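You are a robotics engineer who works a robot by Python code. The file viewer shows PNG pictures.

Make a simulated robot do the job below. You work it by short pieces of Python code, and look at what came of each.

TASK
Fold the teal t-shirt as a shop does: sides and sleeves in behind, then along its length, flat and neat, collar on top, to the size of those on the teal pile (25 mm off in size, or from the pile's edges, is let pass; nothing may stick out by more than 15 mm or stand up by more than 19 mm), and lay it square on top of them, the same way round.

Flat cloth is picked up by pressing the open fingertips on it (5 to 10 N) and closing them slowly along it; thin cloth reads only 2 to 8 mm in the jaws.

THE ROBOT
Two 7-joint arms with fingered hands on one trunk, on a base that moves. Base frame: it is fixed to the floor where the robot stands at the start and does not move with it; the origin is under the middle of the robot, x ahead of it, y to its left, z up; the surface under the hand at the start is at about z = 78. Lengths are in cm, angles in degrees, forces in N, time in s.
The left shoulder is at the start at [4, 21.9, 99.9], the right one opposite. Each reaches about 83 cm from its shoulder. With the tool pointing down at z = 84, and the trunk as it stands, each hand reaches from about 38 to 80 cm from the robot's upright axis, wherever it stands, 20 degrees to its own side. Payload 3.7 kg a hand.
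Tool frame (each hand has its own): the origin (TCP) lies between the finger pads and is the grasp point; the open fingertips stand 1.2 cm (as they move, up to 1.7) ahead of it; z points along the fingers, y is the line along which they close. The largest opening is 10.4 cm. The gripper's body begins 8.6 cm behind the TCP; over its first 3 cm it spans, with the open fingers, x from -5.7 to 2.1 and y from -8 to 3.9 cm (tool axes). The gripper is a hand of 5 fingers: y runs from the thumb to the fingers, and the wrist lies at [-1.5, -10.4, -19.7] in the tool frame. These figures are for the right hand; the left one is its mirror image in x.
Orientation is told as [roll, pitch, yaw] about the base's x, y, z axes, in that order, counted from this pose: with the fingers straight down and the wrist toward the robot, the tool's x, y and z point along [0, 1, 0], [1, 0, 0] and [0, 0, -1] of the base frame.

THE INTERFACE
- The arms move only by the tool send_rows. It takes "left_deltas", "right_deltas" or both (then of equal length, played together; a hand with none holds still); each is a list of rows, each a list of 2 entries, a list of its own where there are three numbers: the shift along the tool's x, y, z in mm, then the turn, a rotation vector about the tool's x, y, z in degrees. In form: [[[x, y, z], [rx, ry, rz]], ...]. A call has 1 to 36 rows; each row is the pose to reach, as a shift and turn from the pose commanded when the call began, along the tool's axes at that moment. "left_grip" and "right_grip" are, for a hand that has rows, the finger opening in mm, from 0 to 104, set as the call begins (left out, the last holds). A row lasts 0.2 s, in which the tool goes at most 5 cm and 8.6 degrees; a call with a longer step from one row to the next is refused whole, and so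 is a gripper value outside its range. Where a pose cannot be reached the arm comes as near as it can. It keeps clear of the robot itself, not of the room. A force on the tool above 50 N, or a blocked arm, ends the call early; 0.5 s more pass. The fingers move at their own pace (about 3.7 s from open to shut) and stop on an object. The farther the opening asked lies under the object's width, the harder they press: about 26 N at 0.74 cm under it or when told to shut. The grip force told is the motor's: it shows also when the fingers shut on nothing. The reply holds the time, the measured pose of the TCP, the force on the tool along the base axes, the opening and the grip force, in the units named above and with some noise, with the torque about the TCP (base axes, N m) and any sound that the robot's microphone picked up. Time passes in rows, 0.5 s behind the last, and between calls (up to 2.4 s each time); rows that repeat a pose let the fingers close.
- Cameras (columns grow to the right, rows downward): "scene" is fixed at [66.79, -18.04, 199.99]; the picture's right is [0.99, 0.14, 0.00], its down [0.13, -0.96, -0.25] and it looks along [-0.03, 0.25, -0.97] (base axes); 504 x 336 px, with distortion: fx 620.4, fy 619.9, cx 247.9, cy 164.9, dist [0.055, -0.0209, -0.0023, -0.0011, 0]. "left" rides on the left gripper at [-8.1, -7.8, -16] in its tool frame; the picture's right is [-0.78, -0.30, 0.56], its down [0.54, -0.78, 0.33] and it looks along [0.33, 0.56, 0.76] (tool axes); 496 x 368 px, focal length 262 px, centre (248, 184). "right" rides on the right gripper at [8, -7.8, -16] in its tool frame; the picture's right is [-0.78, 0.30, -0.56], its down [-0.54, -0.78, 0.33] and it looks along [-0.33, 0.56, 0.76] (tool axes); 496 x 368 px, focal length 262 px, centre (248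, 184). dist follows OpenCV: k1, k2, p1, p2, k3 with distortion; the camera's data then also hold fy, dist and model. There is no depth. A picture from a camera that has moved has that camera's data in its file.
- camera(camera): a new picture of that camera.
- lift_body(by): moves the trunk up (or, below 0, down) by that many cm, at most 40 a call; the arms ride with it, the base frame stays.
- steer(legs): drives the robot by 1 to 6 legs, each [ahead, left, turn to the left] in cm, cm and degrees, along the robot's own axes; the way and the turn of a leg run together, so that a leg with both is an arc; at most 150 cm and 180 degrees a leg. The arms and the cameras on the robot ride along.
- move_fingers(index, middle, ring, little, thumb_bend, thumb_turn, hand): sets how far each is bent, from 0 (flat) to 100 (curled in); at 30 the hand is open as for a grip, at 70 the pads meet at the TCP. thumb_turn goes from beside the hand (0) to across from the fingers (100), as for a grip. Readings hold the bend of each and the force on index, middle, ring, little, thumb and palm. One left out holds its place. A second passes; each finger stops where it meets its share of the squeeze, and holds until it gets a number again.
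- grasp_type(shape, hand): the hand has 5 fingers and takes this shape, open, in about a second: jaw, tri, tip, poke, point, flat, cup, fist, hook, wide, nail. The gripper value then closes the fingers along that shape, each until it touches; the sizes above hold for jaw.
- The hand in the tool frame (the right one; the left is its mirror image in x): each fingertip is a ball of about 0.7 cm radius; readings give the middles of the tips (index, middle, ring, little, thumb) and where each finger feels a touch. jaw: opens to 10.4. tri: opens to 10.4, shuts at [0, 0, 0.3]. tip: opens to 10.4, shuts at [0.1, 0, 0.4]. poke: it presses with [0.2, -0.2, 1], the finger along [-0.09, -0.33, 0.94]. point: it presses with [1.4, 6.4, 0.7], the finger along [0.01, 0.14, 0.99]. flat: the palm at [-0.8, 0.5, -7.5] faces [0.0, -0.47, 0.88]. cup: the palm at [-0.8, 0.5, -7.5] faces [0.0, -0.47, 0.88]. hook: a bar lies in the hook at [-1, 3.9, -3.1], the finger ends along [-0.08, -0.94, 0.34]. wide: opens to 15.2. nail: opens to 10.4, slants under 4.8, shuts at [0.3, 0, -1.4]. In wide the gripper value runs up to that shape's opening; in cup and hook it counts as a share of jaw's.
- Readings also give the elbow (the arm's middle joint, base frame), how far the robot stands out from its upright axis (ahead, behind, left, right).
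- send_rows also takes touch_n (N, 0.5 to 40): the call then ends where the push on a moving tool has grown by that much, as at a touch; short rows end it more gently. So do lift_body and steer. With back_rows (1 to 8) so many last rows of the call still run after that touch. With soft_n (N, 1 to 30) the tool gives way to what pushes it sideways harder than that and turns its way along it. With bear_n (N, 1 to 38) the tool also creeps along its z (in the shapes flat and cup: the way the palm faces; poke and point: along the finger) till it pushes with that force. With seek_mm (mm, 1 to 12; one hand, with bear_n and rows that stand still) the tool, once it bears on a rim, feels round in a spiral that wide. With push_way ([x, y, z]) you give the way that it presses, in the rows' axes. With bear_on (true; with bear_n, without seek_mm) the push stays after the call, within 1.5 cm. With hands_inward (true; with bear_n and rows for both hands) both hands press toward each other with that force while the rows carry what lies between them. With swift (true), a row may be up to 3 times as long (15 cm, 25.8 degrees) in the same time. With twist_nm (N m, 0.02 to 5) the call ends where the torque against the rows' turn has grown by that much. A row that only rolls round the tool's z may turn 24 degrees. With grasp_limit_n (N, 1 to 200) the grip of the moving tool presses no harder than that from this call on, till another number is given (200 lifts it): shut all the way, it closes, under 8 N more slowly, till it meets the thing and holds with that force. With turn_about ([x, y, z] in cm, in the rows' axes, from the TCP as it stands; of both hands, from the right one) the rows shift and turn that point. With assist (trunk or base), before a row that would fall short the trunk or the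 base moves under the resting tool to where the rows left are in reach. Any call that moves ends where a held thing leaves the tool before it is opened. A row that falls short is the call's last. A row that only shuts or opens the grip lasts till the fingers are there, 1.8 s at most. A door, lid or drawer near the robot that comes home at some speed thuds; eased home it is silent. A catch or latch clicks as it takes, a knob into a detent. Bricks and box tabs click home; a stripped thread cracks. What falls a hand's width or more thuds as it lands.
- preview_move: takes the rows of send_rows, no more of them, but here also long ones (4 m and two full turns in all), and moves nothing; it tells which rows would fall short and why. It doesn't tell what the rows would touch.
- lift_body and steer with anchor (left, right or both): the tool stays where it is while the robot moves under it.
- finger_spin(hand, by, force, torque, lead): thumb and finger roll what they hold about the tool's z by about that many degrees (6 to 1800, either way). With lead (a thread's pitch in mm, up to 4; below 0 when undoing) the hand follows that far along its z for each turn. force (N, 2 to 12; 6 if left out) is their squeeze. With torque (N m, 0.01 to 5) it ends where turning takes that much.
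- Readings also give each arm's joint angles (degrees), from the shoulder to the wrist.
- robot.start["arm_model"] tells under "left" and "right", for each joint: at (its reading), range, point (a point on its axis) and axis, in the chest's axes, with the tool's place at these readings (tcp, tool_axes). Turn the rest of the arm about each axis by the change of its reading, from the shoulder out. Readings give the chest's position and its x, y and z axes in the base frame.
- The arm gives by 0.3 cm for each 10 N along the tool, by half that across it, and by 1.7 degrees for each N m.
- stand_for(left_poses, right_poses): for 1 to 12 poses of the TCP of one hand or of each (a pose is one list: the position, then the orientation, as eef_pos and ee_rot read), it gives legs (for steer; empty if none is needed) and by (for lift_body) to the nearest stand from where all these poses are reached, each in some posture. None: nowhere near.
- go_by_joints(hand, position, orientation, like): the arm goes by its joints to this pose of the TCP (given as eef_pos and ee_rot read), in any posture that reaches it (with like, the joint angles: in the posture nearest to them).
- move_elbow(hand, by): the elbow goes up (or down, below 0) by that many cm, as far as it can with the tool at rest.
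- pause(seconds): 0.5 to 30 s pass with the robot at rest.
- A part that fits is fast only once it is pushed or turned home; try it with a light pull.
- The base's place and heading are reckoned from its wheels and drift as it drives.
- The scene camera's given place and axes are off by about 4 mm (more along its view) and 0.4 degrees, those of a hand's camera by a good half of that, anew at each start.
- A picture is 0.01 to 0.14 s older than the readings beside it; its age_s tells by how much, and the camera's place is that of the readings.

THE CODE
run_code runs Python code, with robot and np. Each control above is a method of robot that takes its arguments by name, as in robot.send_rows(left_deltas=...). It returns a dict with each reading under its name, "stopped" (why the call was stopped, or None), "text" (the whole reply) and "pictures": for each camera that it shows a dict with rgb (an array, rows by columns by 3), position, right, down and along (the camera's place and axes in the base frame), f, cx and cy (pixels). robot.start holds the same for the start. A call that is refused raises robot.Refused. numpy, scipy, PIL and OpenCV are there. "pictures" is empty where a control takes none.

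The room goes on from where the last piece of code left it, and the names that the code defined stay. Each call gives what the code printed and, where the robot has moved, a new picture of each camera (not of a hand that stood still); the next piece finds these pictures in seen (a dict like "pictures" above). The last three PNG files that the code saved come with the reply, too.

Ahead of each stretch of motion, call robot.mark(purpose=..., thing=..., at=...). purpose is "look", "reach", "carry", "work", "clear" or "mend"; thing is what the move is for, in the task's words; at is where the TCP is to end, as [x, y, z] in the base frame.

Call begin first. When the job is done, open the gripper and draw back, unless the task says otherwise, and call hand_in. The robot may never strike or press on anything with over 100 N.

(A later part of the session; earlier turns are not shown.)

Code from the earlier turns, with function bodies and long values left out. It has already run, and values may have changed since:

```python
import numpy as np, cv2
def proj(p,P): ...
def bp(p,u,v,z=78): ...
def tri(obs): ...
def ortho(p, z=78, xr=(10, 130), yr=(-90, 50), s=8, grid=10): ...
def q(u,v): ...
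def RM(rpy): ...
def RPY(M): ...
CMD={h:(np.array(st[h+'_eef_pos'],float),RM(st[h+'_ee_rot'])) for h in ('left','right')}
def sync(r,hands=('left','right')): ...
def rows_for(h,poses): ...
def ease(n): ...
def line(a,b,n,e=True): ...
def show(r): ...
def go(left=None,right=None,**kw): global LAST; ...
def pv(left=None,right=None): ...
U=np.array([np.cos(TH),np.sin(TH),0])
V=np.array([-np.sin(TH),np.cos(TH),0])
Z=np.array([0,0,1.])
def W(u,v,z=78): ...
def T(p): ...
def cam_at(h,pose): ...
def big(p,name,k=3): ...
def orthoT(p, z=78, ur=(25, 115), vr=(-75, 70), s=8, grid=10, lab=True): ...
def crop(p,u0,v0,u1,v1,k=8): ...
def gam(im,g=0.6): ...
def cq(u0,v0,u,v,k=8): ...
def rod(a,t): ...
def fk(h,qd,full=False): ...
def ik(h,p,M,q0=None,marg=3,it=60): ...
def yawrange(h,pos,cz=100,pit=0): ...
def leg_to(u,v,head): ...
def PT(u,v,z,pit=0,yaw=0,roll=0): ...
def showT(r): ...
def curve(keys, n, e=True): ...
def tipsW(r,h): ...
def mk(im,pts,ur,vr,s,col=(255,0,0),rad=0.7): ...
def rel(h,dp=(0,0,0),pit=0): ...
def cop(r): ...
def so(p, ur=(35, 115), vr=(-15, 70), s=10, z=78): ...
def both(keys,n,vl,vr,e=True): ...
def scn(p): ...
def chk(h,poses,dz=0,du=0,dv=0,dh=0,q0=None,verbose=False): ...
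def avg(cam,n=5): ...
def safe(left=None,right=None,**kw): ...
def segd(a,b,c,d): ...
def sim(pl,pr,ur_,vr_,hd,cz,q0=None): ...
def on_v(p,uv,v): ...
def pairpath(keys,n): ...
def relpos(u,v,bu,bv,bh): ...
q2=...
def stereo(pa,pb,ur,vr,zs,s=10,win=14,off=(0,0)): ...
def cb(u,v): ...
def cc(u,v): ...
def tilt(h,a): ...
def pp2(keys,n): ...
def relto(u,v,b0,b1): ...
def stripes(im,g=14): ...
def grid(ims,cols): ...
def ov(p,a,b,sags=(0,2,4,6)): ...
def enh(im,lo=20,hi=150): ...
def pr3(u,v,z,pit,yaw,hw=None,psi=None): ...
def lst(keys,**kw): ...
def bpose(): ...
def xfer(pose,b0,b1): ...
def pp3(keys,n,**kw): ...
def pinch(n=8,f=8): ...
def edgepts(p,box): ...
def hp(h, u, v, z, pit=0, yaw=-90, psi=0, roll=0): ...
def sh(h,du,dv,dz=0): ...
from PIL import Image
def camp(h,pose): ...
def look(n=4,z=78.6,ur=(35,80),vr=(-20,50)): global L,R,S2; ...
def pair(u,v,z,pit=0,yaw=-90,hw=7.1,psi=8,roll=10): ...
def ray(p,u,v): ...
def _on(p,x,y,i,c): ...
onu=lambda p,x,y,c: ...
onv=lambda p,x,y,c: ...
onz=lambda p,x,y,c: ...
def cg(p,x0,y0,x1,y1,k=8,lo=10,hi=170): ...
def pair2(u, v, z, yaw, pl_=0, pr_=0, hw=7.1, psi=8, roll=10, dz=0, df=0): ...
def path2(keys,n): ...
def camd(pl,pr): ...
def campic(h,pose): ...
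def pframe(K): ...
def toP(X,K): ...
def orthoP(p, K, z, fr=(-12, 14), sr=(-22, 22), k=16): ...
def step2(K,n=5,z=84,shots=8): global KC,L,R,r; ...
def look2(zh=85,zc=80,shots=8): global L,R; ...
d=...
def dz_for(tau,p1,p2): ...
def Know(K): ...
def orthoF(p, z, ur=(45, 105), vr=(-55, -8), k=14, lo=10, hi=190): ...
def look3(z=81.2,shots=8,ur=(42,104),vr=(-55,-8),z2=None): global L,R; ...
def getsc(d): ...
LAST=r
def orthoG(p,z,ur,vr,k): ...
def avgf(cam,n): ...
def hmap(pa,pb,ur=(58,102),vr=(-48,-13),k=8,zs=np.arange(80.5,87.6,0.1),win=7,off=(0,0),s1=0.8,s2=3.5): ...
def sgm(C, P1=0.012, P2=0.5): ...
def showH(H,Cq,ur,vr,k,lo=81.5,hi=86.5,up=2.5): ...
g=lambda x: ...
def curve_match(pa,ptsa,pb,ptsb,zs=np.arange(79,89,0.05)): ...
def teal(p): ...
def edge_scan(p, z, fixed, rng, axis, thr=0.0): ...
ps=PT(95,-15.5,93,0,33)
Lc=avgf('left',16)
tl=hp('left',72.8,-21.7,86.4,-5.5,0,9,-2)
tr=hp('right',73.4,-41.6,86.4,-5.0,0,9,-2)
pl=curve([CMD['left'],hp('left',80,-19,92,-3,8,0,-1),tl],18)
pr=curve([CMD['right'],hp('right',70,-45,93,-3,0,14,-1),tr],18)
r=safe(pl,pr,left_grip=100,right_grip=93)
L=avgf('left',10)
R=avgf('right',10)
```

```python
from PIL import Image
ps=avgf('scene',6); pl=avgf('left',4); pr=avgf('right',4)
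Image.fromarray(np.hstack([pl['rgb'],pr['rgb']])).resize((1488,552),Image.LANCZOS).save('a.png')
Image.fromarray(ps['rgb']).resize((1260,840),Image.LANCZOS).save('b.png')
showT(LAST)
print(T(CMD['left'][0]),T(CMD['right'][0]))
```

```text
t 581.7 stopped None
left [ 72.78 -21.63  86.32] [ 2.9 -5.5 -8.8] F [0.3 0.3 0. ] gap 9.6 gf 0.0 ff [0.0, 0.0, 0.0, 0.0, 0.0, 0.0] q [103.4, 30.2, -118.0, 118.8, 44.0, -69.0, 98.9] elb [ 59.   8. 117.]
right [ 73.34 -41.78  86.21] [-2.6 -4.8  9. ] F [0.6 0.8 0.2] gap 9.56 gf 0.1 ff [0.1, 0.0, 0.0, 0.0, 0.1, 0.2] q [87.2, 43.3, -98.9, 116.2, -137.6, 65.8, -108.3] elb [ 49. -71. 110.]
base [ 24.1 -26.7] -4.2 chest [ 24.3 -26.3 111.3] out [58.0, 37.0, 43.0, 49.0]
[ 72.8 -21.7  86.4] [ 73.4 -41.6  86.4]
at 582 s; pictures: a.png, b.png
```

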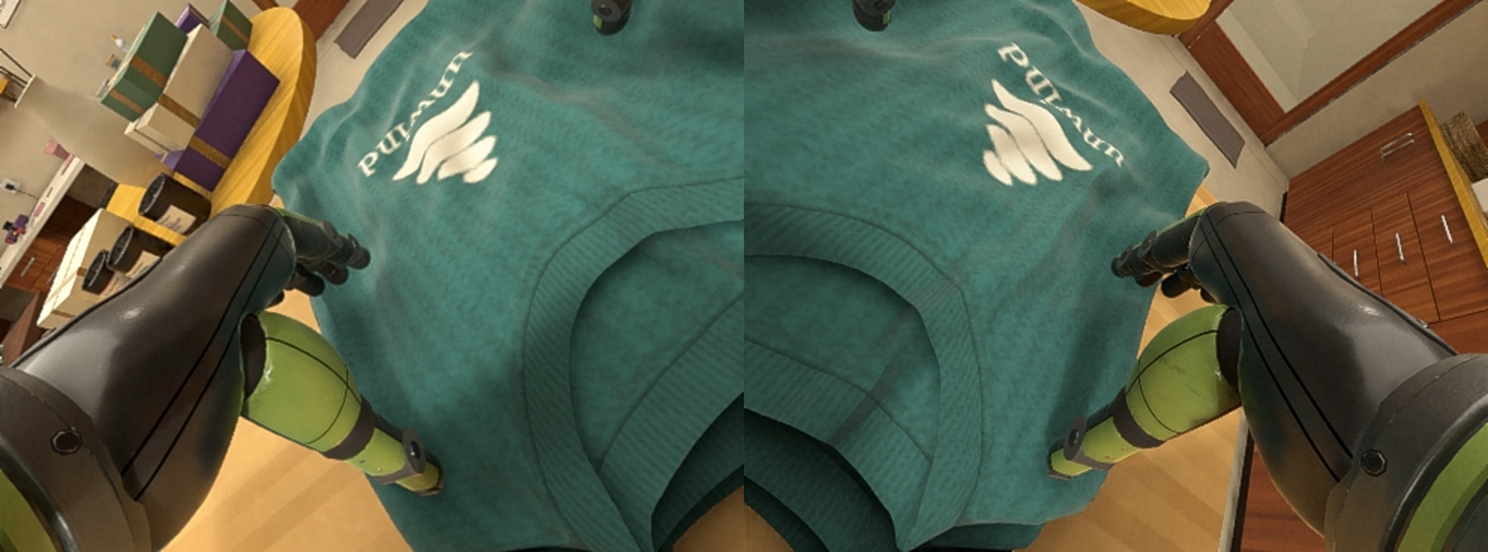

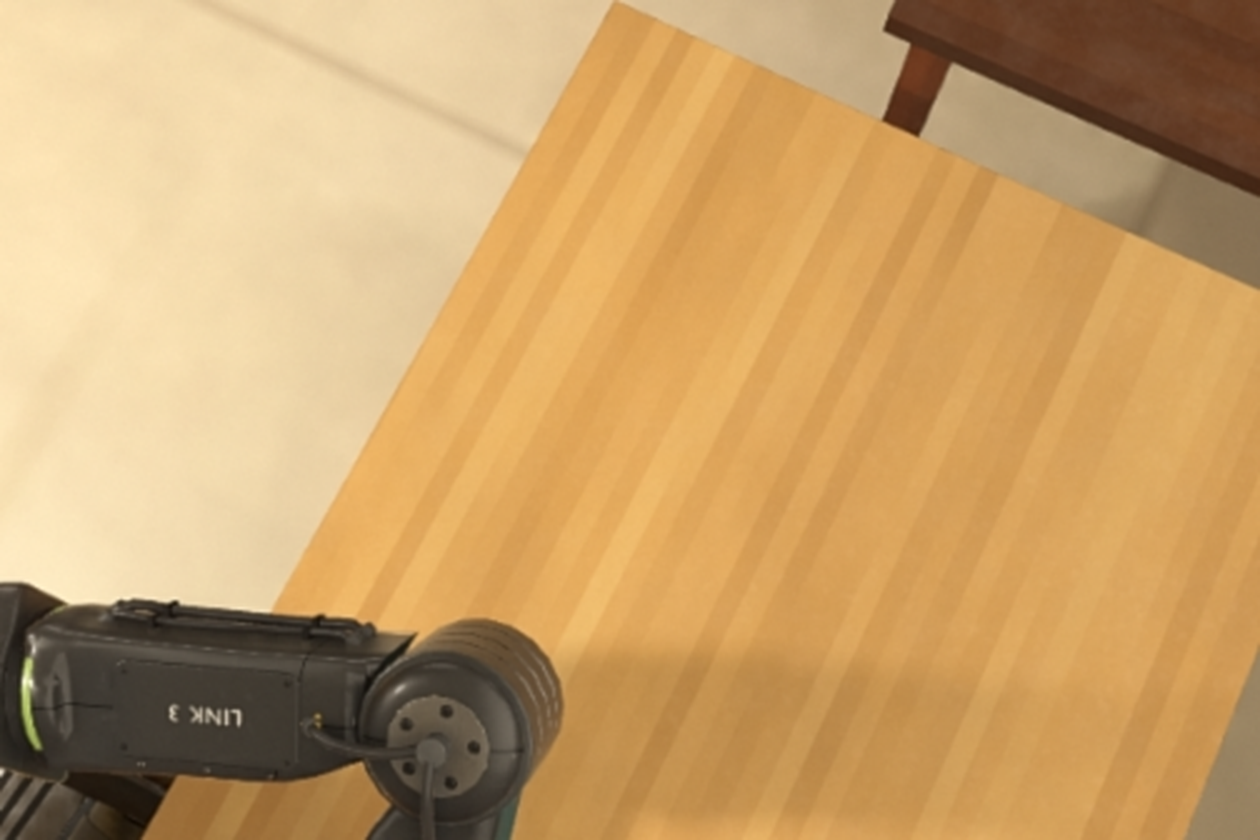

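```python
L1=hp('left',72.8,-21.7,84.4,-5.5,0,9,-2); R1=hp('right',73.4,-41.6,84.4,-5.0,0,9,-2)
L2=hp('left',72.9,-20.4,84.0,-5.5,-3,9,-2); R2=hp('right',72.8,-40.5,84.0,-5.0,-4.5,9,-2)
print(camd([L1,L2],[R1,R2]))
robot.mark(purpose='work',thing='teal t-shirt, collar end: square it on the pile',at=[float(x) for x in L2[0]])
Lp=line(CMD['left'],L1,4)+[L1]*5; Rp=line(CMD['right'],R1,4)+[R1]*5
r=safe(left=line(CMD['left'],L1,4),right=line(CMD['right'],R1,4))
showT(r)
r=go(left=[CMD['left']]*6,right=[CMD['right']]*6,bear_n=3.5)
showT(r)
print(T(tipsW(r,'left')).round(1) if False else np.array([T(x) for x in tipsW(r,'left')]).round(1))
print(np.array([T(x) for x in tipsW(r,'right')]).round(1))
```

```text
[5.5, 5.5]
t 583.1 stopped None
left [ 72.79 -21.58  84.28] [ 2.9 -5.5 -8.8] F [ 0.3  0.3 -0.1] gap 9.6 gf 0.1 ff [0.0, 0.1, 0.0, 0.1, 0.0, 0.0] q [100.4, 29.8, -118.9, 117.8, 40.7, -68.8, 100.2] elb [ 59.   7. 116.]
right [ 73.31 -41.76  84.32] [-2.6 -4.8  9. ] F [0.2 0.8 1. ] gap 9.5 gf 9.3 ff [0.1, 0.0, 0.0, 0.1, 0.0, 0.0] q [84.9, 43.0, -99.8, 115.4, -140.6, 64.7, -107.2] elb [ 49. -70. 109.]
base [ 24.1 -26.7] -4.2 chest [ 24.3 -26.3 111.3] out [58.0, 37.0, 43.0, 49.0]
t 585.1 stopped None
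left [ 72.87 -21.59  83.54] [ 2.9 -5.4 -8.8] F [ 1.2 -0.   3.9] gap 9.6 gf 0.1 ff [0.1, 0.0, 0.0, 0.1, 0.0, 0.1] q [99.3, 29.6, -119.0, 117.0, 39.7, -68.5, 100.3] elb [ 59.   7. 115.]
right [ 73.4  -41.79  83.99] [-2.6 -4.6  9. ] F [0.3 1.4 2.3] gap 9.16 gf 1.4 ff [0.0, 0.0, 0.0, 0.0, 0.0, 0.0] q [84.6, 42.8, -100.0, 114.9, -140.8, 64.3, -107.3] elb [ 49. -70. 109.]
base [ 24.1 -26.7] -4.2 chest [ 24.3 -26.3 111.3] out [58.0, 37.0, 43.0, 49.0]
[[ 78.4 -23.   83.8]
 [ 78.7 -21.4  83.7]
 [ 78.9 -19.7  84.1]
 [ 78.6 -18.3  86. ]
 [ 67.1 -20.8  82.8]]
[[ 78.6 -40.3  83.8]
 [ 78.6 -42.1  84. ]
 [ 78.5 -43.6  84.6]
 [ 78.8 -45.3  86.1]
 [ 68.5 -42.6  83.2]]
at 585 s; pictures: scene, right, left
```

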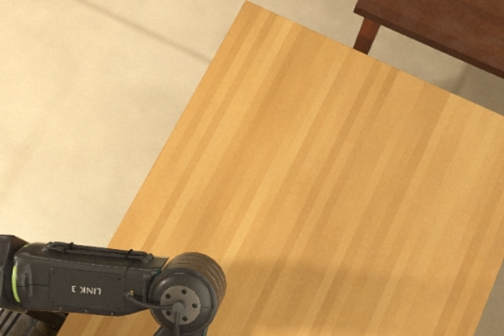

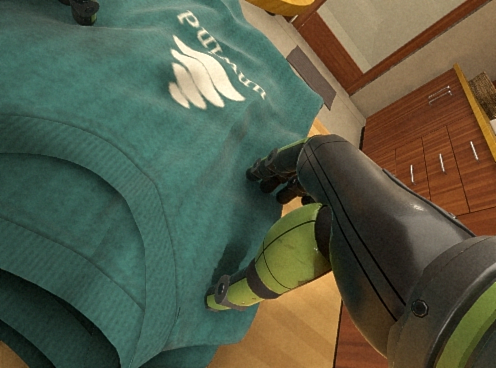

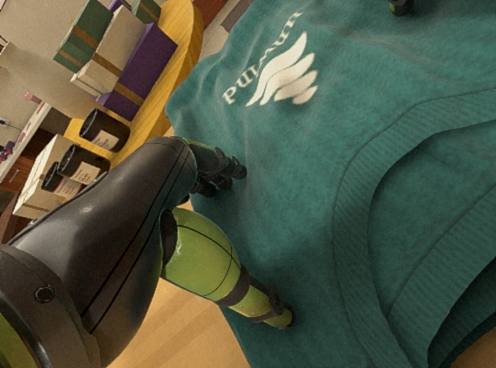

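```python
zl=T(CMD['left'][0])[2]; zr=T(CMD['right'][0])[2]
L2=hp('left',72.95,-20.35,zl,-5.5,-3,9,-2); R2=hp('right',72.8,-40.65,zr,-4.8,-4.5,9,-2)
r=safe(left=line(CMD['left'],L2,8),right=line(CMD['right'],R2,8),bear_n=3.5)
showT(r)
print(np.array([T(x) for x in tipsW(r,'left')]).round(1))
print(np.array([T(x) for x in tipsW(r,'right')]).round(1))
pl2=avgf('left',4); pr2=avgf('right',4)
Image.fromarray(np.hstack([pl2['rgb'],pr2['rgb']])).resize((1488,552),Image.LANCZOS).save('a.png')
Image.fromarray(np.hstack([orthoF(pl,84,(55,100),(-50,-12),14),orthoF(pl2,84,(55,100),(-50,-12),14)])).save('b.png')
Image.fromarray(np.hstack([orthoF(pr,84,(55,100),(-50,-12),14),orthoF(pr2,84,(55,100),(-50,-12),14)])).save('c.png')
```

```text
t 587.2 stopped None
left [ 72.88 -20.43  83.41] [  2.8  -4.5 -12.3] F [-0.5 -0.6  2.2] gap 9.14 gf 0.1 ff [0.0, 0.0, 0.1, 0.1, 0.1, 0.1] q [99.9, 33.0, -119.9, 117.8, 39.4, -64.1, 95.9] elb [ 58.   9. 115.]
right [ 72.79 -40.72  83.76] [-2.9 -4.3  4.4] F [ 1.  -0.9  3. ] gap 9.14 gf 0.1 ff [0.0, 0.0, 0.0, 0.1, 0.0, 0.0] q [83.7, 39.6, -99.4, 115.5, -142.2, 70.6, -101.3] elb [ 50. -69. 108.]
base [ 24.1 -26.7] -4.2 chest [ 24.3 -26.4 111.3] out [57.0, 37.0, 45.0, 47.0]
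[[ 78.3 -22.2  83.5]
 [ 78.8 -20.6  83.5]
 [ 79.  -18.9  83.9]
 [ 78.9 -17.5  85.9]
 [ 67.4 -19.1  82.8]]
[[ 78.1 -39.8  83.7]
 [ 77.8 -41.5  83.7]
 [ 77.7 -43.1  84.3]
 [ 77.9 -44.6  85.8]
 [ 67.9 -41.4  83.1]]
at 591 s; pictures: scene, right, left, a.png, b.png, c.png
```

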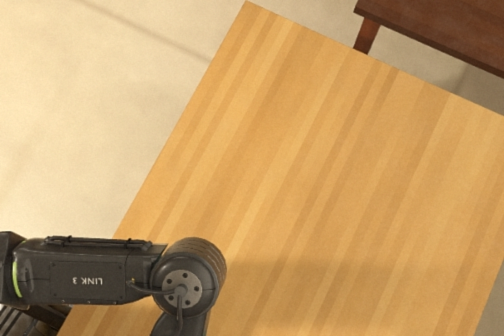

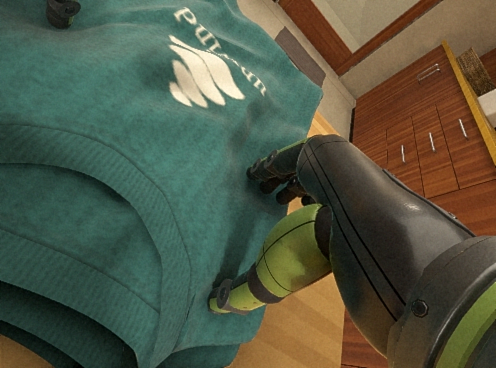

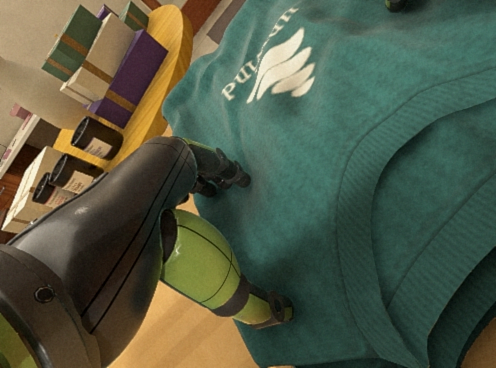

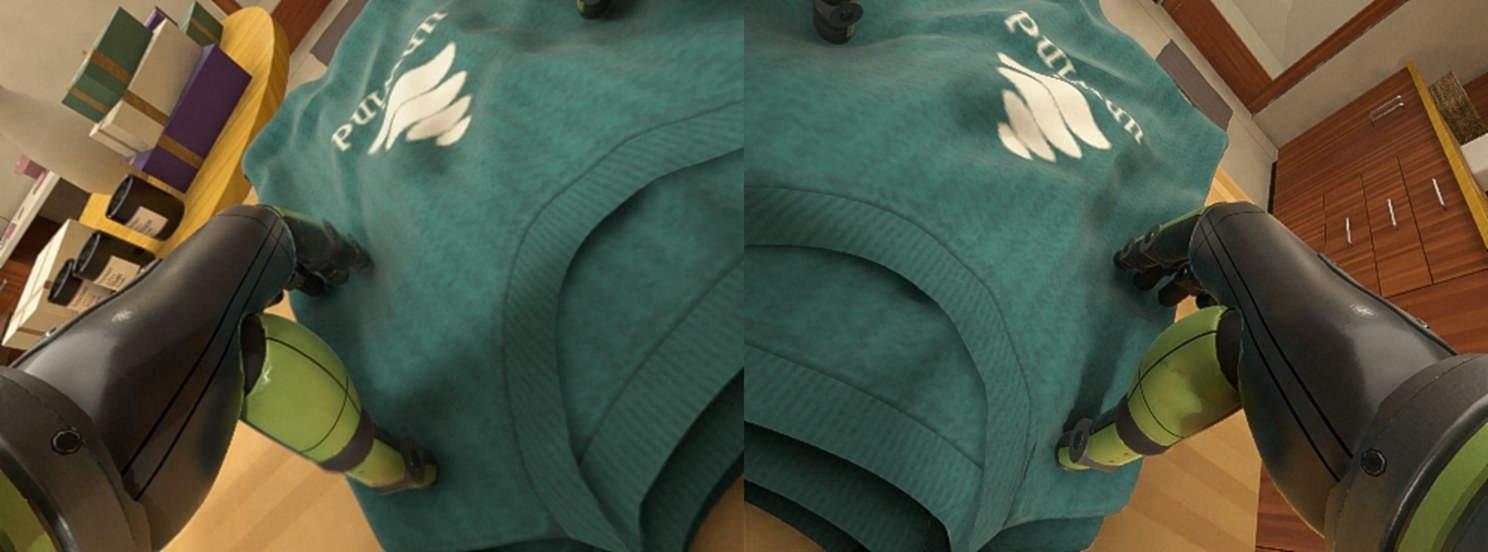

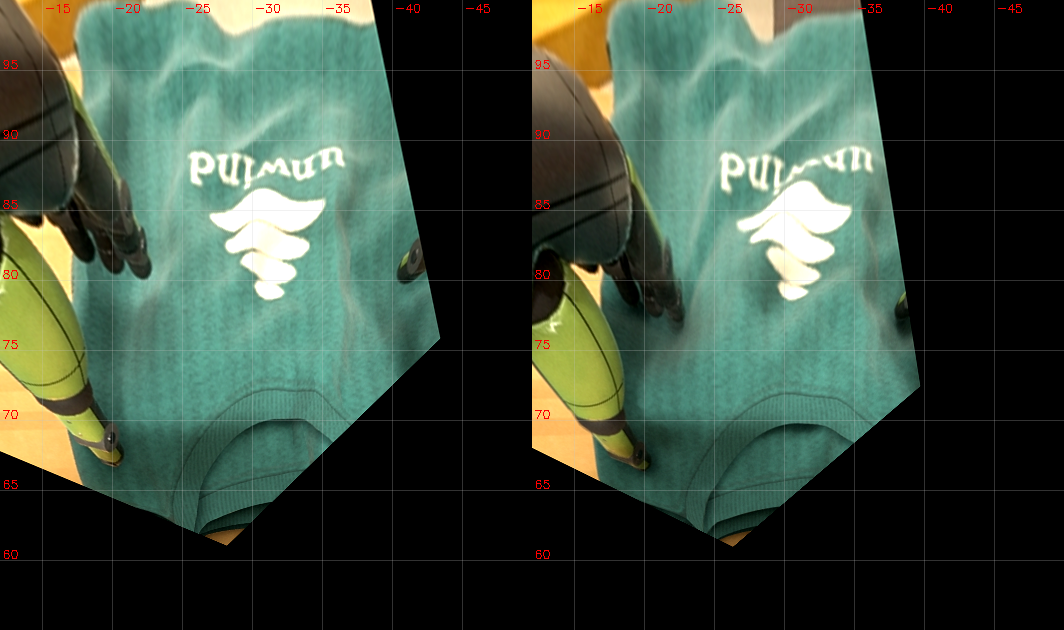

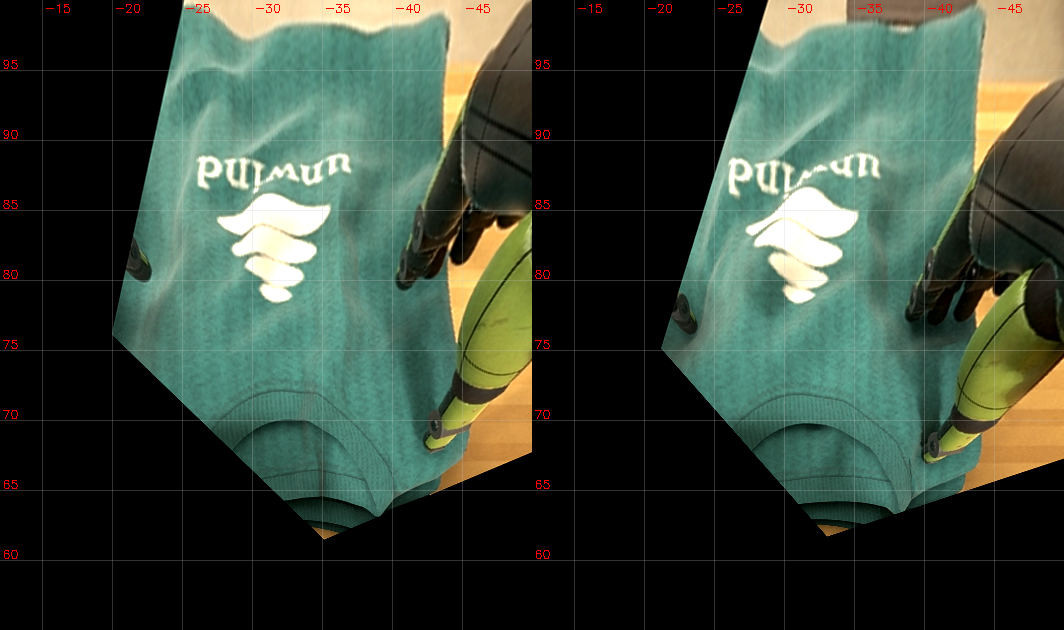

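```python
pl2=avgf('left',8); pr2=avgf('right',8)
Image.fromarray(cg(pl2,150,0,400,170,5,10,230)).save('a.png')
Image.fromarray(cg(pr2,90,0,340,170,5,10,230)).save('b.png')
showT(robot.camera(camera='scene')) if False else None
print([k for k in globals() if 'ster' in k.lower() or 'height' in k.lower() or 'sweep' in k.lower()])
```

```text
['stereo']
at 601 s; pictures: a.png, b.png
```

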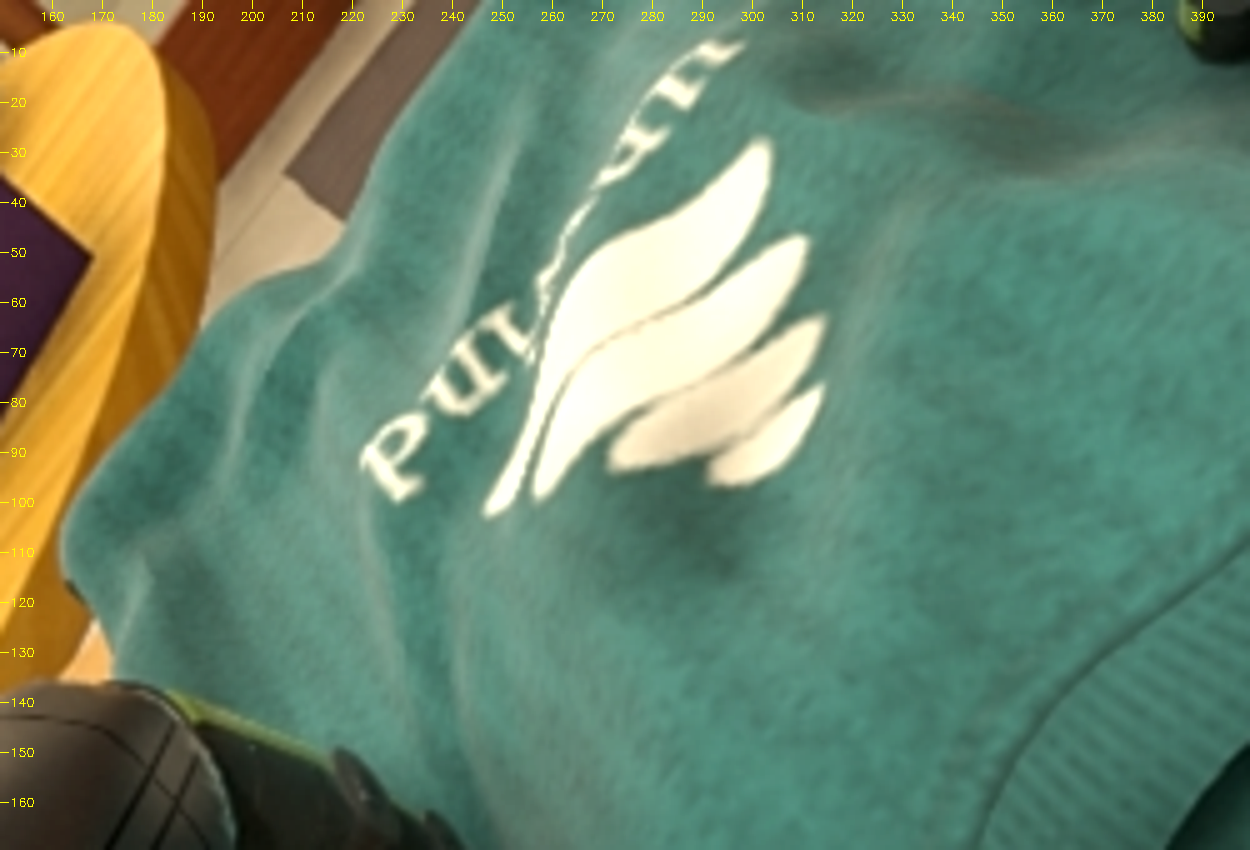

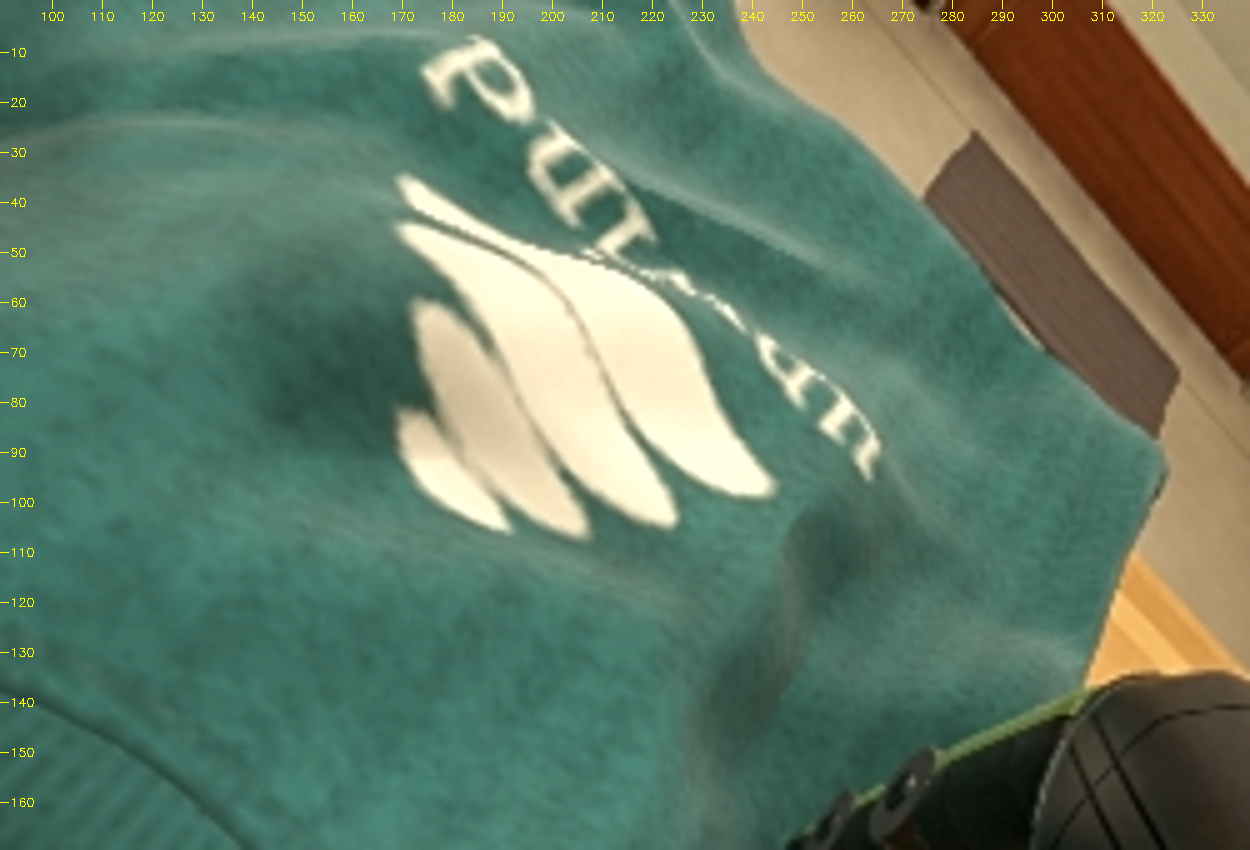

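```python
pts=[((247,102.5),(169.5,34.5)),((257.5,99),(169,44.5)),((271.5,93.5),(173,60)),((291.5,96),(169.5,81.5)),((302.5,27.5),(244.5,97.5)),((310.5,47),(224.5,104.5)),((314.5,62.5),(207,107)),((314,76.5),(191.5,106)),((298.5,8),(263.5,95)),((230,99.5),(174,14)),((222,91.5),(184.5,7))]
for a,b in pts:
    X,e=tri([(pl2,*a),(pr2,*b)]); print(T(X).round(1),e)
print('crest'); curve_match(pl2,[(262,78),(265,72),(270,68),(276,65),(283,62),(290,58)],pr2,[(172,42),(180,46),(188,50),(195,53),(201,58),(205,64),(209,72),(213,81),(219,88),(228,96)])
```

```text
[ 86.2 -26.6  82.3] [array([0.7, 0.5]), array([ 0.4, -0.9])]
[ 83.7 -27.6  83.3] [array([0.8, 0.6]), array([ 0.5, -1.1])]
[ 82.2 -28.7  83.6] [array([1.1, 0.7]), array([ 0.7, -1.3])]
[ 80.5 -29.7  83.1] [array([1.1, 0.7]), array([ 0.6, -1.3])]
[ 87.1 -35.6  82.6] [array([1.1, 0.8]), array([ 0.7, -1.1])]
[ 84.3 -34.3  82.3] [array([1.2, 0.8]), array([ 0.7, -1.3])]
[ 82.  -33.2  82.5] [array([1.3, 0.8]), array([ 0.7, -1.3])]
[ 80.6 -32.1  82.6] [array([1.3, 0.8]), array([ 0.8, -1.4])]
[ 90.1 -37.2  82.6] [array([1.1, 0.8]), array([ 0.7, -1.1])]
[ 88.5 -25.5  82.7] [array([0.6, 0.4]), array([ 0.4, -0.8])]
[ 90.7 -25.5  82.8] [array([1. , 0.7]), array([ 0.6, -1.4])]
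crest
   (262, 78) [ 85.9 -29.3  83.1] 2.5
   (265, 72) [ 83.7 -29.7  84.7] 3.4
   (270, 68) [ 81.7 -29.9  85.9] 1.2
   (276, 65) [ 77.8 -29.8  88.2] 0.0
   (283, 62) [ 83.7 -31.4  84. ] 0.1
   (290, 58) [ 83.3 -32.   84. ] 0.1
at 601 s; pictures: none, as the robot has not moved
```

```python
from scipy.optimize import least_squares
import matplotlib
matplotlib.use('Agg')
import matplotlib.pyplot as plt
def ogrid(ur,vr,k):
    vs=np.arange(vr[1],vr[0],-1/k); us=np.arange(ur[1],ur[0],-1/k); B,A=np.meshgrid(vs,us); return A,B
def osamp(p,A,B,z):
    zz=z if np.ndim(z) else np.full(A.shape,z)
    uv=proj(p,A[...,None]*U+B[...,None]*V+zz[...,None]*Z); uv=np.nan_to_num(uv,nan=-10).astype(np.float32)
    g=cv2.remap(p['g'],uv[...,0],uv[...,1],cv2.INTER_CUBIC)
    ok=(uv[...,0]>1)&(uv[...,0]<494)&(uv[...,1]>1)&(uv[...,1]<366)
    return g,ok
def bandp(g,a,b): return cv2.GaussianBlur(g,(0,0),a)-cv2.GaussianBlur(g,(0,0),b)
def sweep(pa,pb,ur,vr,zs,k=10,win=7,clip=0.03):
    A,B=ogrid(ur,vr,k); S=[]
    for z in zs:
        a,oa=osamp(pa,A,B,z); b,ob=osamp(pb,A,B,z)
        a=np.clip(bandp(a,1.0,5),-clip,clip); b=np.clip(bandp(b,1.0,5),-clip,clip)
        G=lambda x:cv2.GaussianBlur(x,(0,0),win)
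        s=G(a*b)/np.sqrt(G(a*a)*G(b*b)+1e-12); s[~(oa&ob)]=-1; S.append(s)
    S=np.array(S); i=S.argmax(0)
    return A,B,np.array(zs)[i],S.max(0)
def shifted(p,d):
    q=dict(p); q['position']=p['position']+W(*d); return q
def fitshift(pa,pb,pts,zref,idx):
    def f(d):
        q=shifted(pb,d); res=[];zs=[]
        for a,b in pts:
            X,e=tri_raw([(pa,*a),(q,*b)]); res+=list(e); zs.append(T(X)[2])
        return np.r_[res,3*(np.mean(np.array(zs)[idx])-zref),0.5*np.array(d)]
    return least_squares(f,[0,0,0],diff_step=None).x
def tri_raw(obs):
    A=np.zeros((3,3));b=np.zeros(3)
    for p,u,v in obs:
        d=ray(p,u,v); M=np.eye(3)-np.outer(d,d); A+=M;b+=M@p['position']
    X=np.linalg.solve(A,b)
    return X,np.concatenate([proj(p,X)-[u,v] for p,u,v in obs])
d=fitshift(pl2,pr2,pts,83.6,[4,5,6,7,8,9,10]); print(d.round(2))
q2=shifted(pr2,d)
for a,b in pts:
    X,e=tri([(pl2,*a),(q2,*b)]); print(T(X).round(1),e)
A,B,Hm,Sm=sweep(pl2,q2,(60,100),(-46,-15),np.arange(81,87.5,0.1))
fig,ax=plt.subplots(1,2,figsize=(14,9))
m=ax[0].imshow(np.where(Sm>0.55,Hm,np.nan),extent=(-15,-46,60,100),cmap='turbo',vmin=82,vmax=86); plt.colorbar(m,ax=ax[0])
ax[1].imshow(Sm,extent=(-15,-46,60,100),vmin=0,vmax=1)
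plt.tight_layout(); plt.savefig('a.png',dpi=90); plt.close()
```

```text
Traceback (most recent call last):
  File "code202", line 3, in <module>
    import matplotlib
ModuleNotFoundError: No module named 'matplotlib'
at 601 s; pictures: none, as the robot has not moved
```

```python
from scipy.optimize import least_squares
def ogrid(ur,vr,k):
    vs=np.arange(vr[1],vr[0],-1/k); us=np.arange(ur[1],ur[0],-1/k); B,A=np.meshgrid(vs,us); return A,B
def osamp(p,A,B,z):
    zz=z if np.ndim(z) else np.full(A.shape,z)
    uv=proj(p,A[...,None]*U+B[...,None]*V+zz[...,None]*Z); uv=np.nan_to_num(uv,nan=-10).astype(np.float32)
    g=cv2.remap(p['g'],uv[...,0],uv[...,1],cv2.INTER_CUBIC)
    ok=(uv[...,0]>1)&(uv[...,0]<494)&(uv[...,1]>1)&(uv[...,1]<366)
    return g,ok
def bandp(g,a,b): return cv2.GaussianBlur(g,(0,0),a)-cv2.GaussianBlur(g,(0,0),b)
def sweep(pa,pb,ur,vr,zs,k=10,win=7,clip=0.03):
    A,B=ogrid(ur,vr,k); S=[]
    for z in zs:
        a,oa=osamp(pa,A,B,z); b,ob=osamp(pb,A,B,z)
        a=np.clip(bandp(a,1.0,5),-clip,clip); b=np.clip(bandp(b,1.0,5),-clip,clip)
        G=lambda x:cv2.GaussianBlur(x,(0,0),win)
        s=G(a*b)/np.sqrt(G(a*a)*G(b*b)+1e-12); s[~(oa&ob)]=-1; S.append(s)
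    S=np.array(S); i=S.argmax(0)
    return A,B,np.array(zs)[i],S.max(0)
def shifted(p,d):
    q=dict(p); q['position']=p['position']+W(*d); return q
def tri_raw(obs):
    A=np.zeros((3,3));b=np.zeros(3)
    for p,u,v in obs:
        d=ray(p,u,v); M=np.eye(3)-np.outer(d,d); A+=M;b+=M@p['position']
    X=np.linalg.solve(A,b)
    return X,np.concatenate([proj(p,X)-[u,v] for p,u,v in obs])
def fitshift(pa,pb,pts,zref,idx):
    def f(d):
        q=shifted(pb,d); res=[];zs=[]
        for a,b in pts:
            X,e=tri_raw([(pa,*a),(q,*b)]); res+=list(e); zs.append(T(X)[2])
        return np.r_[res,3*(np.mean(np.array(zs)[idx])-zref),0.5*np.array(d)]
    return least_squares(f,[0.01,0.01,0.01]).x
def hmap(Hm,Sm,ur,vr,lo=82,hi=86,thr=0.55,k=10,up=2):
    c=cv2.applyColorMap((np.clip((Hm-lo)/(hi-lo),0,1)*255).astype(np.uint8),cv2.COLORMAP_TURBO)[...,::-1].copy(); c[Sm<thr]=40
    c=cv2.resize(c,None,fx=up,fy=up,interpolation=cv2.INTER_NEAREST); k*=up
    for x in range(-70,70,5):
        if vr[0]<x<vr[1]: cc=int((vr[1]-x)*k); c[:,cc]=200; cv2.putText(c,str(x),(cc+2,12),0,0.45,(255,255,255),1)
    for x in range(20,120,5):
        if ur[0]<x<ur[1]: rr=int((ur[1]-x)*k); c[rr]=200; cv2.putText(c,str(x),(2,rr-2),0,0.45,(255,255,255),1)
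    bar=cv2.applyColorMap(np.repeat(np.linspace(255,0,c.shape[0]).astype(np.uint8)[:,None],50,1),cv2.COLORMAP_TURBO)[...,::-1].copy()
    for z in np.arange(lo,hi+.01,0.5): cv2.putText(bar,'%.1f'%z,(2,int(np.clip((hi-z)/(hi-lo)*c.shape[0],12,c.shape[0]-3))),0,0.45,(0,0,0),1)
    return np.hstack([c,bar])
d=fitshift(pl2,pr2,pts,83.6,[4,5,6,7,8,9,10]); print(d.round(2))
q2=shifted(pr2,d)
for a,b in pts:
    X,e=tri([(pl2,*a),(q2,*b)]); print(T(X).round(1),e)
A,B,Hm,Sm=sweep(pl2,q2,(60,100),(-46,-15),np.arange(81,87.5,0.1))
Image.fromarray(hmap(Hm,Sm,(60,100),(-46,-15))).save('a.png')
```

```text
[0.21 0.36 0.06]
[ 85.  -26.6  83.3] [array([-0.2, -0.1]), array([-0.1,  0.3])]
[ 82.6 -27.5  84.2] [array([-0.2, -0.1]), array([-0.1,  0.2])]
[ 81.2 -28.6  84.5] [array([-0.1, -0. ]), array([-0. ,  0.1])]
[ 79.6 -29.5  84.1] [array([-0.2, -0.1]), array([-0.1,  0.2])]
[ 85.6 -35.   83.6] [array([0.1, 0.1]), array([ 0.1, -0.1])]
[ 83.  -33.9  83.3] [array([0.1, 0.1]), array([ 0.1, -0.2])]
[ 80.9 -32.8  83.6] [array([0.1, 0.1]), array([ 0.1, -0.1])]
[ 79.7 -31.8  83.6] [array([0.1, 0. ]), array([ 0.1, -0.1])]
[ 88.4 -36.6  83.7] [array([0.2, 0.2]), array([ 0.2, -0.2])]
[ 87.1 -25.6  83.6] [array([-0.3, -0.2]), array([-0.1,  0.3])]
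[ 89.2 -25.6  83.7] [array([0.2, 0.2]), array([ 0.2, -0.3])]
at 601 s; pictures: a.png
```

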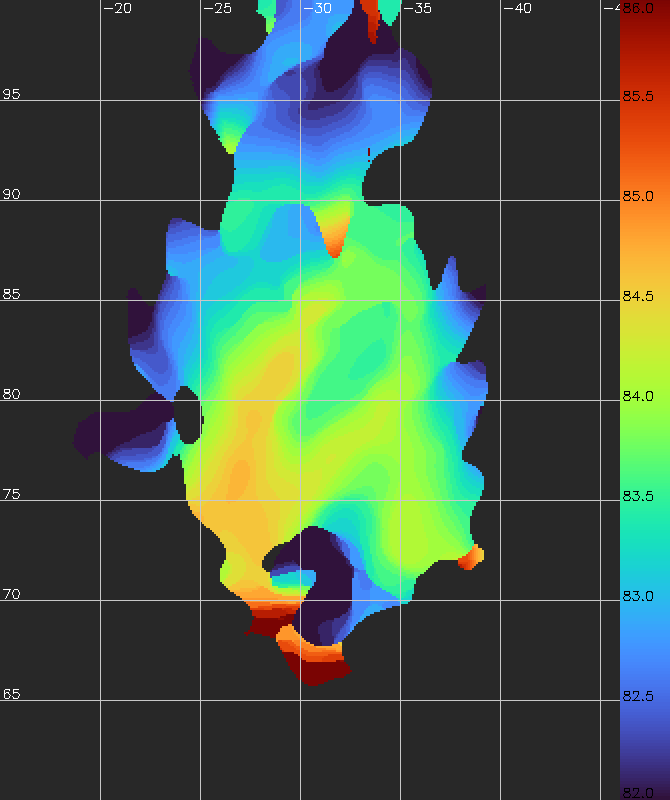

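```python
def camat(h,pose):
    p,M=pose; s=1 if h=='right' else -1
    return dict(position=p+M@np.array([8.05*s,-7.8,-16]),right=M@np.array([-0.78,0.30*s,-0.56*s]),down=M@np.array([-0.54*s,-0.78,0.33]),along=M@np.array([-0.33*s,0.56,0.76]),f=262,cx=248,cy=184)
cor=[W(61,-24,84),W(61.5,-39,84),W(65,-16.5,84),W(66,-45,84),W(98,-16.5,84),W(98.5,-44,84)]
for u,dv,z,yw,pit in ((70,16,92,20,0),(68,17,93,26,0),(66,18,95,26,0),(66,19,96,30,0),(66,19,96,26,4)):
    Lq=PT(u,-31+dv,z,pit,-yw); Rq=PT(u,-31-dv,z,pit,yw)
    print(u,dv,z,yw,pit,T(camat('left',Lq)['position']).round(1),T(camat('right',Rq)['position']).round(1))
    print('  ',proj(camat('left',Lq),np.array(cor)).round().tolist()); print('  ',proj(camat('right',Rq),np.array(cor)).round().tolist())
    lp=curve([CMD['left'],sh('left',0,0,3.5),Lq],10); rp=curve([CMD['right'],sh('right',0,0,3.5),Rq],10)
    print('  ',robot.preview_move(left_deltas=rows_for('left',lp),right_deltas=rows_for('right',rp))['text'][:300])
```

```text
70 16 92 20 0 [ 59.9 -19.9 108. ] [ 59.9 -42.1 108. ]
   [[467.0, 243.0], [628.0, 65.0], [350.0, 277.0], [603.0, -19.0], [190.0, 121.0], [297.0, -25.0]]
   [[-131.0, 80.0], [46.0, 249.0], [-132.0, -25.0], [152.0, 264.0], [190.0, -33.0], [302.0, 113.0]]
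   every row is in reach
left fingertips at the last pose, as now bent (base frame): [[64.9, -40.7, 91.4], [66.5, -39.8, 91.5], [67.5, -38.5, 91.8], [68.3, -37.1, 93.7], [57.0, -33.7, 91.6]]
right fingertips at the last pose, as now bent (base frame): [[56.2, -66.4, 91.6], [55.9, -68.1, 91.6], [55.6, -
68 17 93 26 0 [ 57.5 -17.8 109. ] [ 57.5 -44.2 109. ]
   [[440.0, 203.0], [549.0, 42.0], [343.0, 248.0], [523.0, -22.0], [181.0, 129.0], [271.0, -8.0]]
   [[-54.0, 54.0], [70.0, 210.0], [-45.0, -28.0], [159.0, 237.0], [218.0, -16.0], [311.0, 121.0]]
   every row is in reach
left fingertips at the last pose, as now bent (base frame): [[62.9, -39.3, 92.4], [64.6, -38.7, 92.5], [65.7, -37.5, 92.8], [66.7, -36.2, 94.7], [55.8, -31.7, 92.6]]
right fingertips at the last pose, as now bent (base frame): [[53.9, -66.1, 92.6], [53.7, -67.9, 92.6], [53.6, -
66 18 95 26 0 [ 55.5 -16.8 111. ] [ 55.5 -45.2 111. ]
   [[423.0, 188.0], [519.0, 46.0], [337.0, 230.0], [498.0, -11.0], [188.0, 126.0], [272.0, -3.0]]
   [[-23.0, 57.0], [86.0, 195.0], [-18.0, -16.0], [164.0, 221.0], [217.0, -10.0], [305.0, 119.0]]
   every row is in reach
left fingertips at the last pose, as now bent (base frame): [[61.4, -37.7, 94.3], [63.1, -37.1, 94.5], [64.1, -35.9, 94.8], [65.1, -34.6, 96.7], [54.2, -30.1, 94.6]]
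right fingertips at the last pose, as now bent (base frame): [[51.7, -66.4, 94.6], [51.5, -68.2, 94.6], [51.4, -
66 19 96 30 0 [ 55.2 -15.1 112. ] [ 55.2 -46.9 112. ]
   [[422.0, 176.0], [499.0, 40.0], [344.0, 222.0], [475.0, -10.0], [187.0, 134.0], [263.0, 8.0]]
   [[-4.0, 50.0], [85.0, 183.0], [6.0, -15.0], [158.0, 214.0], [227.0, 1.0], [306.0, 127.0]]
   every row is in reach
left fingertips at the last pose, as now bent (base frame): [[61.4, -36.9, 95.3], [63.1, -36.5, 95.4], [64.3, -35.4, 95.8], [65.3, -34.1, 97.7], [54.8, -28.9, 95.6]]
right fingertips at the last pose, as now bent (base frame): [[51.3, -67.0, 95.6], [51.2, -68.8, 95.6], [51.2, -
66 19 96 26 4 [ 56.5 -16.3 112.5] [ 56.5 -45.7 112.5]
   [[424.0, 176.0], [516.0, 36.0], [342.0, 218.0], [498.0, -23.0], [185.0, 116.0], [268.0, -20.0]]
   [[-20.0, 47.0], [84.0, 182.0], [-17.0, -28.0], [160.0, 209.0], [221.0, -27.0], [308.0, 108.0]]
   every row is in reach
left fingertips at the last pose, as now bent (base frame): [[61.6, -36.8, 95.0], [63.3, -36.1, 95.0], [64.4, -34.9, 95.4], [65.5, -33.7, 97.3], [54.5, -29.2, 95.9]]
right fingertips at the last pose, as now bent (base frame): [[51.3, -67.4, 95.2], [51.1, -69.1, 95.2], [51.1, -
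at 606 s; pictures: scene, left
```

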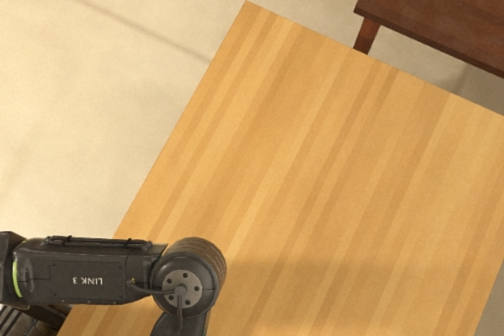

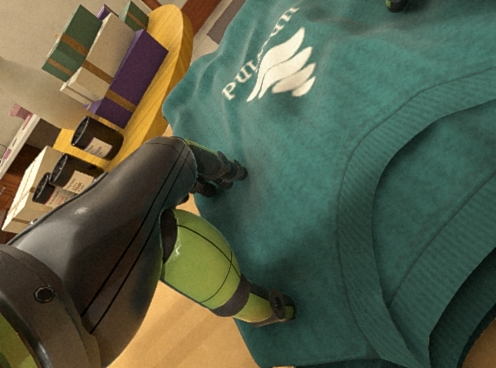

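```python
Lq=PT(65,-14.5,97,-2,-24); Rq=PT(65,-47.5,97,-2,24)
print('  ',proj(camat('left',Lq),np.array(cor)).round().tolist()); print('  ',proj(camat('right',Rq),np.array(cor)).round().tolist())
l1=sh('left',0,0,3.0); r1=sh('right',0,0,3.0)
lp=line(CMD['left'],l1,4,False)[:3]+curve([l1,Lq],9,False); rp=line(CMD['right'],r1,4,False)[:3]+curve([r1,Rq],9,False)
lp=curve([CMD['left'],sh('left',0,0,2.0),sh('left',-0.2,0.3,4.5),Lq],14); rp=curve([CMD['right'],sh('right',0,0,2.0),sh('right',-0.2,-0.3,4.5),Rq],14)
print(min(camd(lp,rp)))
robot.mark(purpose='clear',thing='teal t-shirt on the pile',at=[float(x) for x in Lq[0]])
r=safe(left=lp,right=rp); showT(r)
pl3=avgf('left',12); pr3=avgf('right',12)
Image.fromarray(np.hstack([pl3['rgb'],pr3['rgb']])).resize((1736,644),Image.LANCZOS).save('a.png')
Image.fromarray(np.hstack([orthoF(pl3,84,(55,103),(-50,-12),16),orthoF(pr3,84,(55,103),(-50,-12),16)])).save('b.png')
```

```text
[[409.0, 209.0], [505.0, 80.0], [330.0, 244.0], [490.0, 24.0], [197.0, 136.0], [281.0, 16.0]]
   [[-8.0, 90.0], [98.0, 215.0], [-9.0, 20.0], [170.0, 235.0], [208.0, 9.0], [296.0, 129.0]]
5.7
t 607.7 stopped stopped in row 3 (right hand): the held thing left the tool; the commanded pose is now the measured one
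left [ 72.78 -20.14  86.63] [  2.9  -4.8 -12.4] F [ 0.5  0.7 -0.6] gap 9.5 gf 0.0 ff [0.0, 0.0, 0.0, 0.0, 0.0, 0.0] q [103.7, 34.6, -117.8, 119.9, 44.1, -65.4, 93.0] elb [ 57.  10. 117.]
right [ 72.6  -40.81  87.41] [-2.8 -4.5  4.4] F [ 0.6  1.1 -0.1] gap 9.62 gf 0.1 ff [0.0, 0.1, 0.0, 0.1, 0.0, 0.1] q [87.6, 40.7, -97.1, 117.7, -137.1, 73.0, -103.2] elb [ 50. -69. 110.]
base [ 24.1 -26.7] -4.2 chest [ 24.3 -26.3 111.3] out [57.0, 37.0, 46.0, 48.0]
at 608 s; pictures: scene, right, left, a.png, b.png
```

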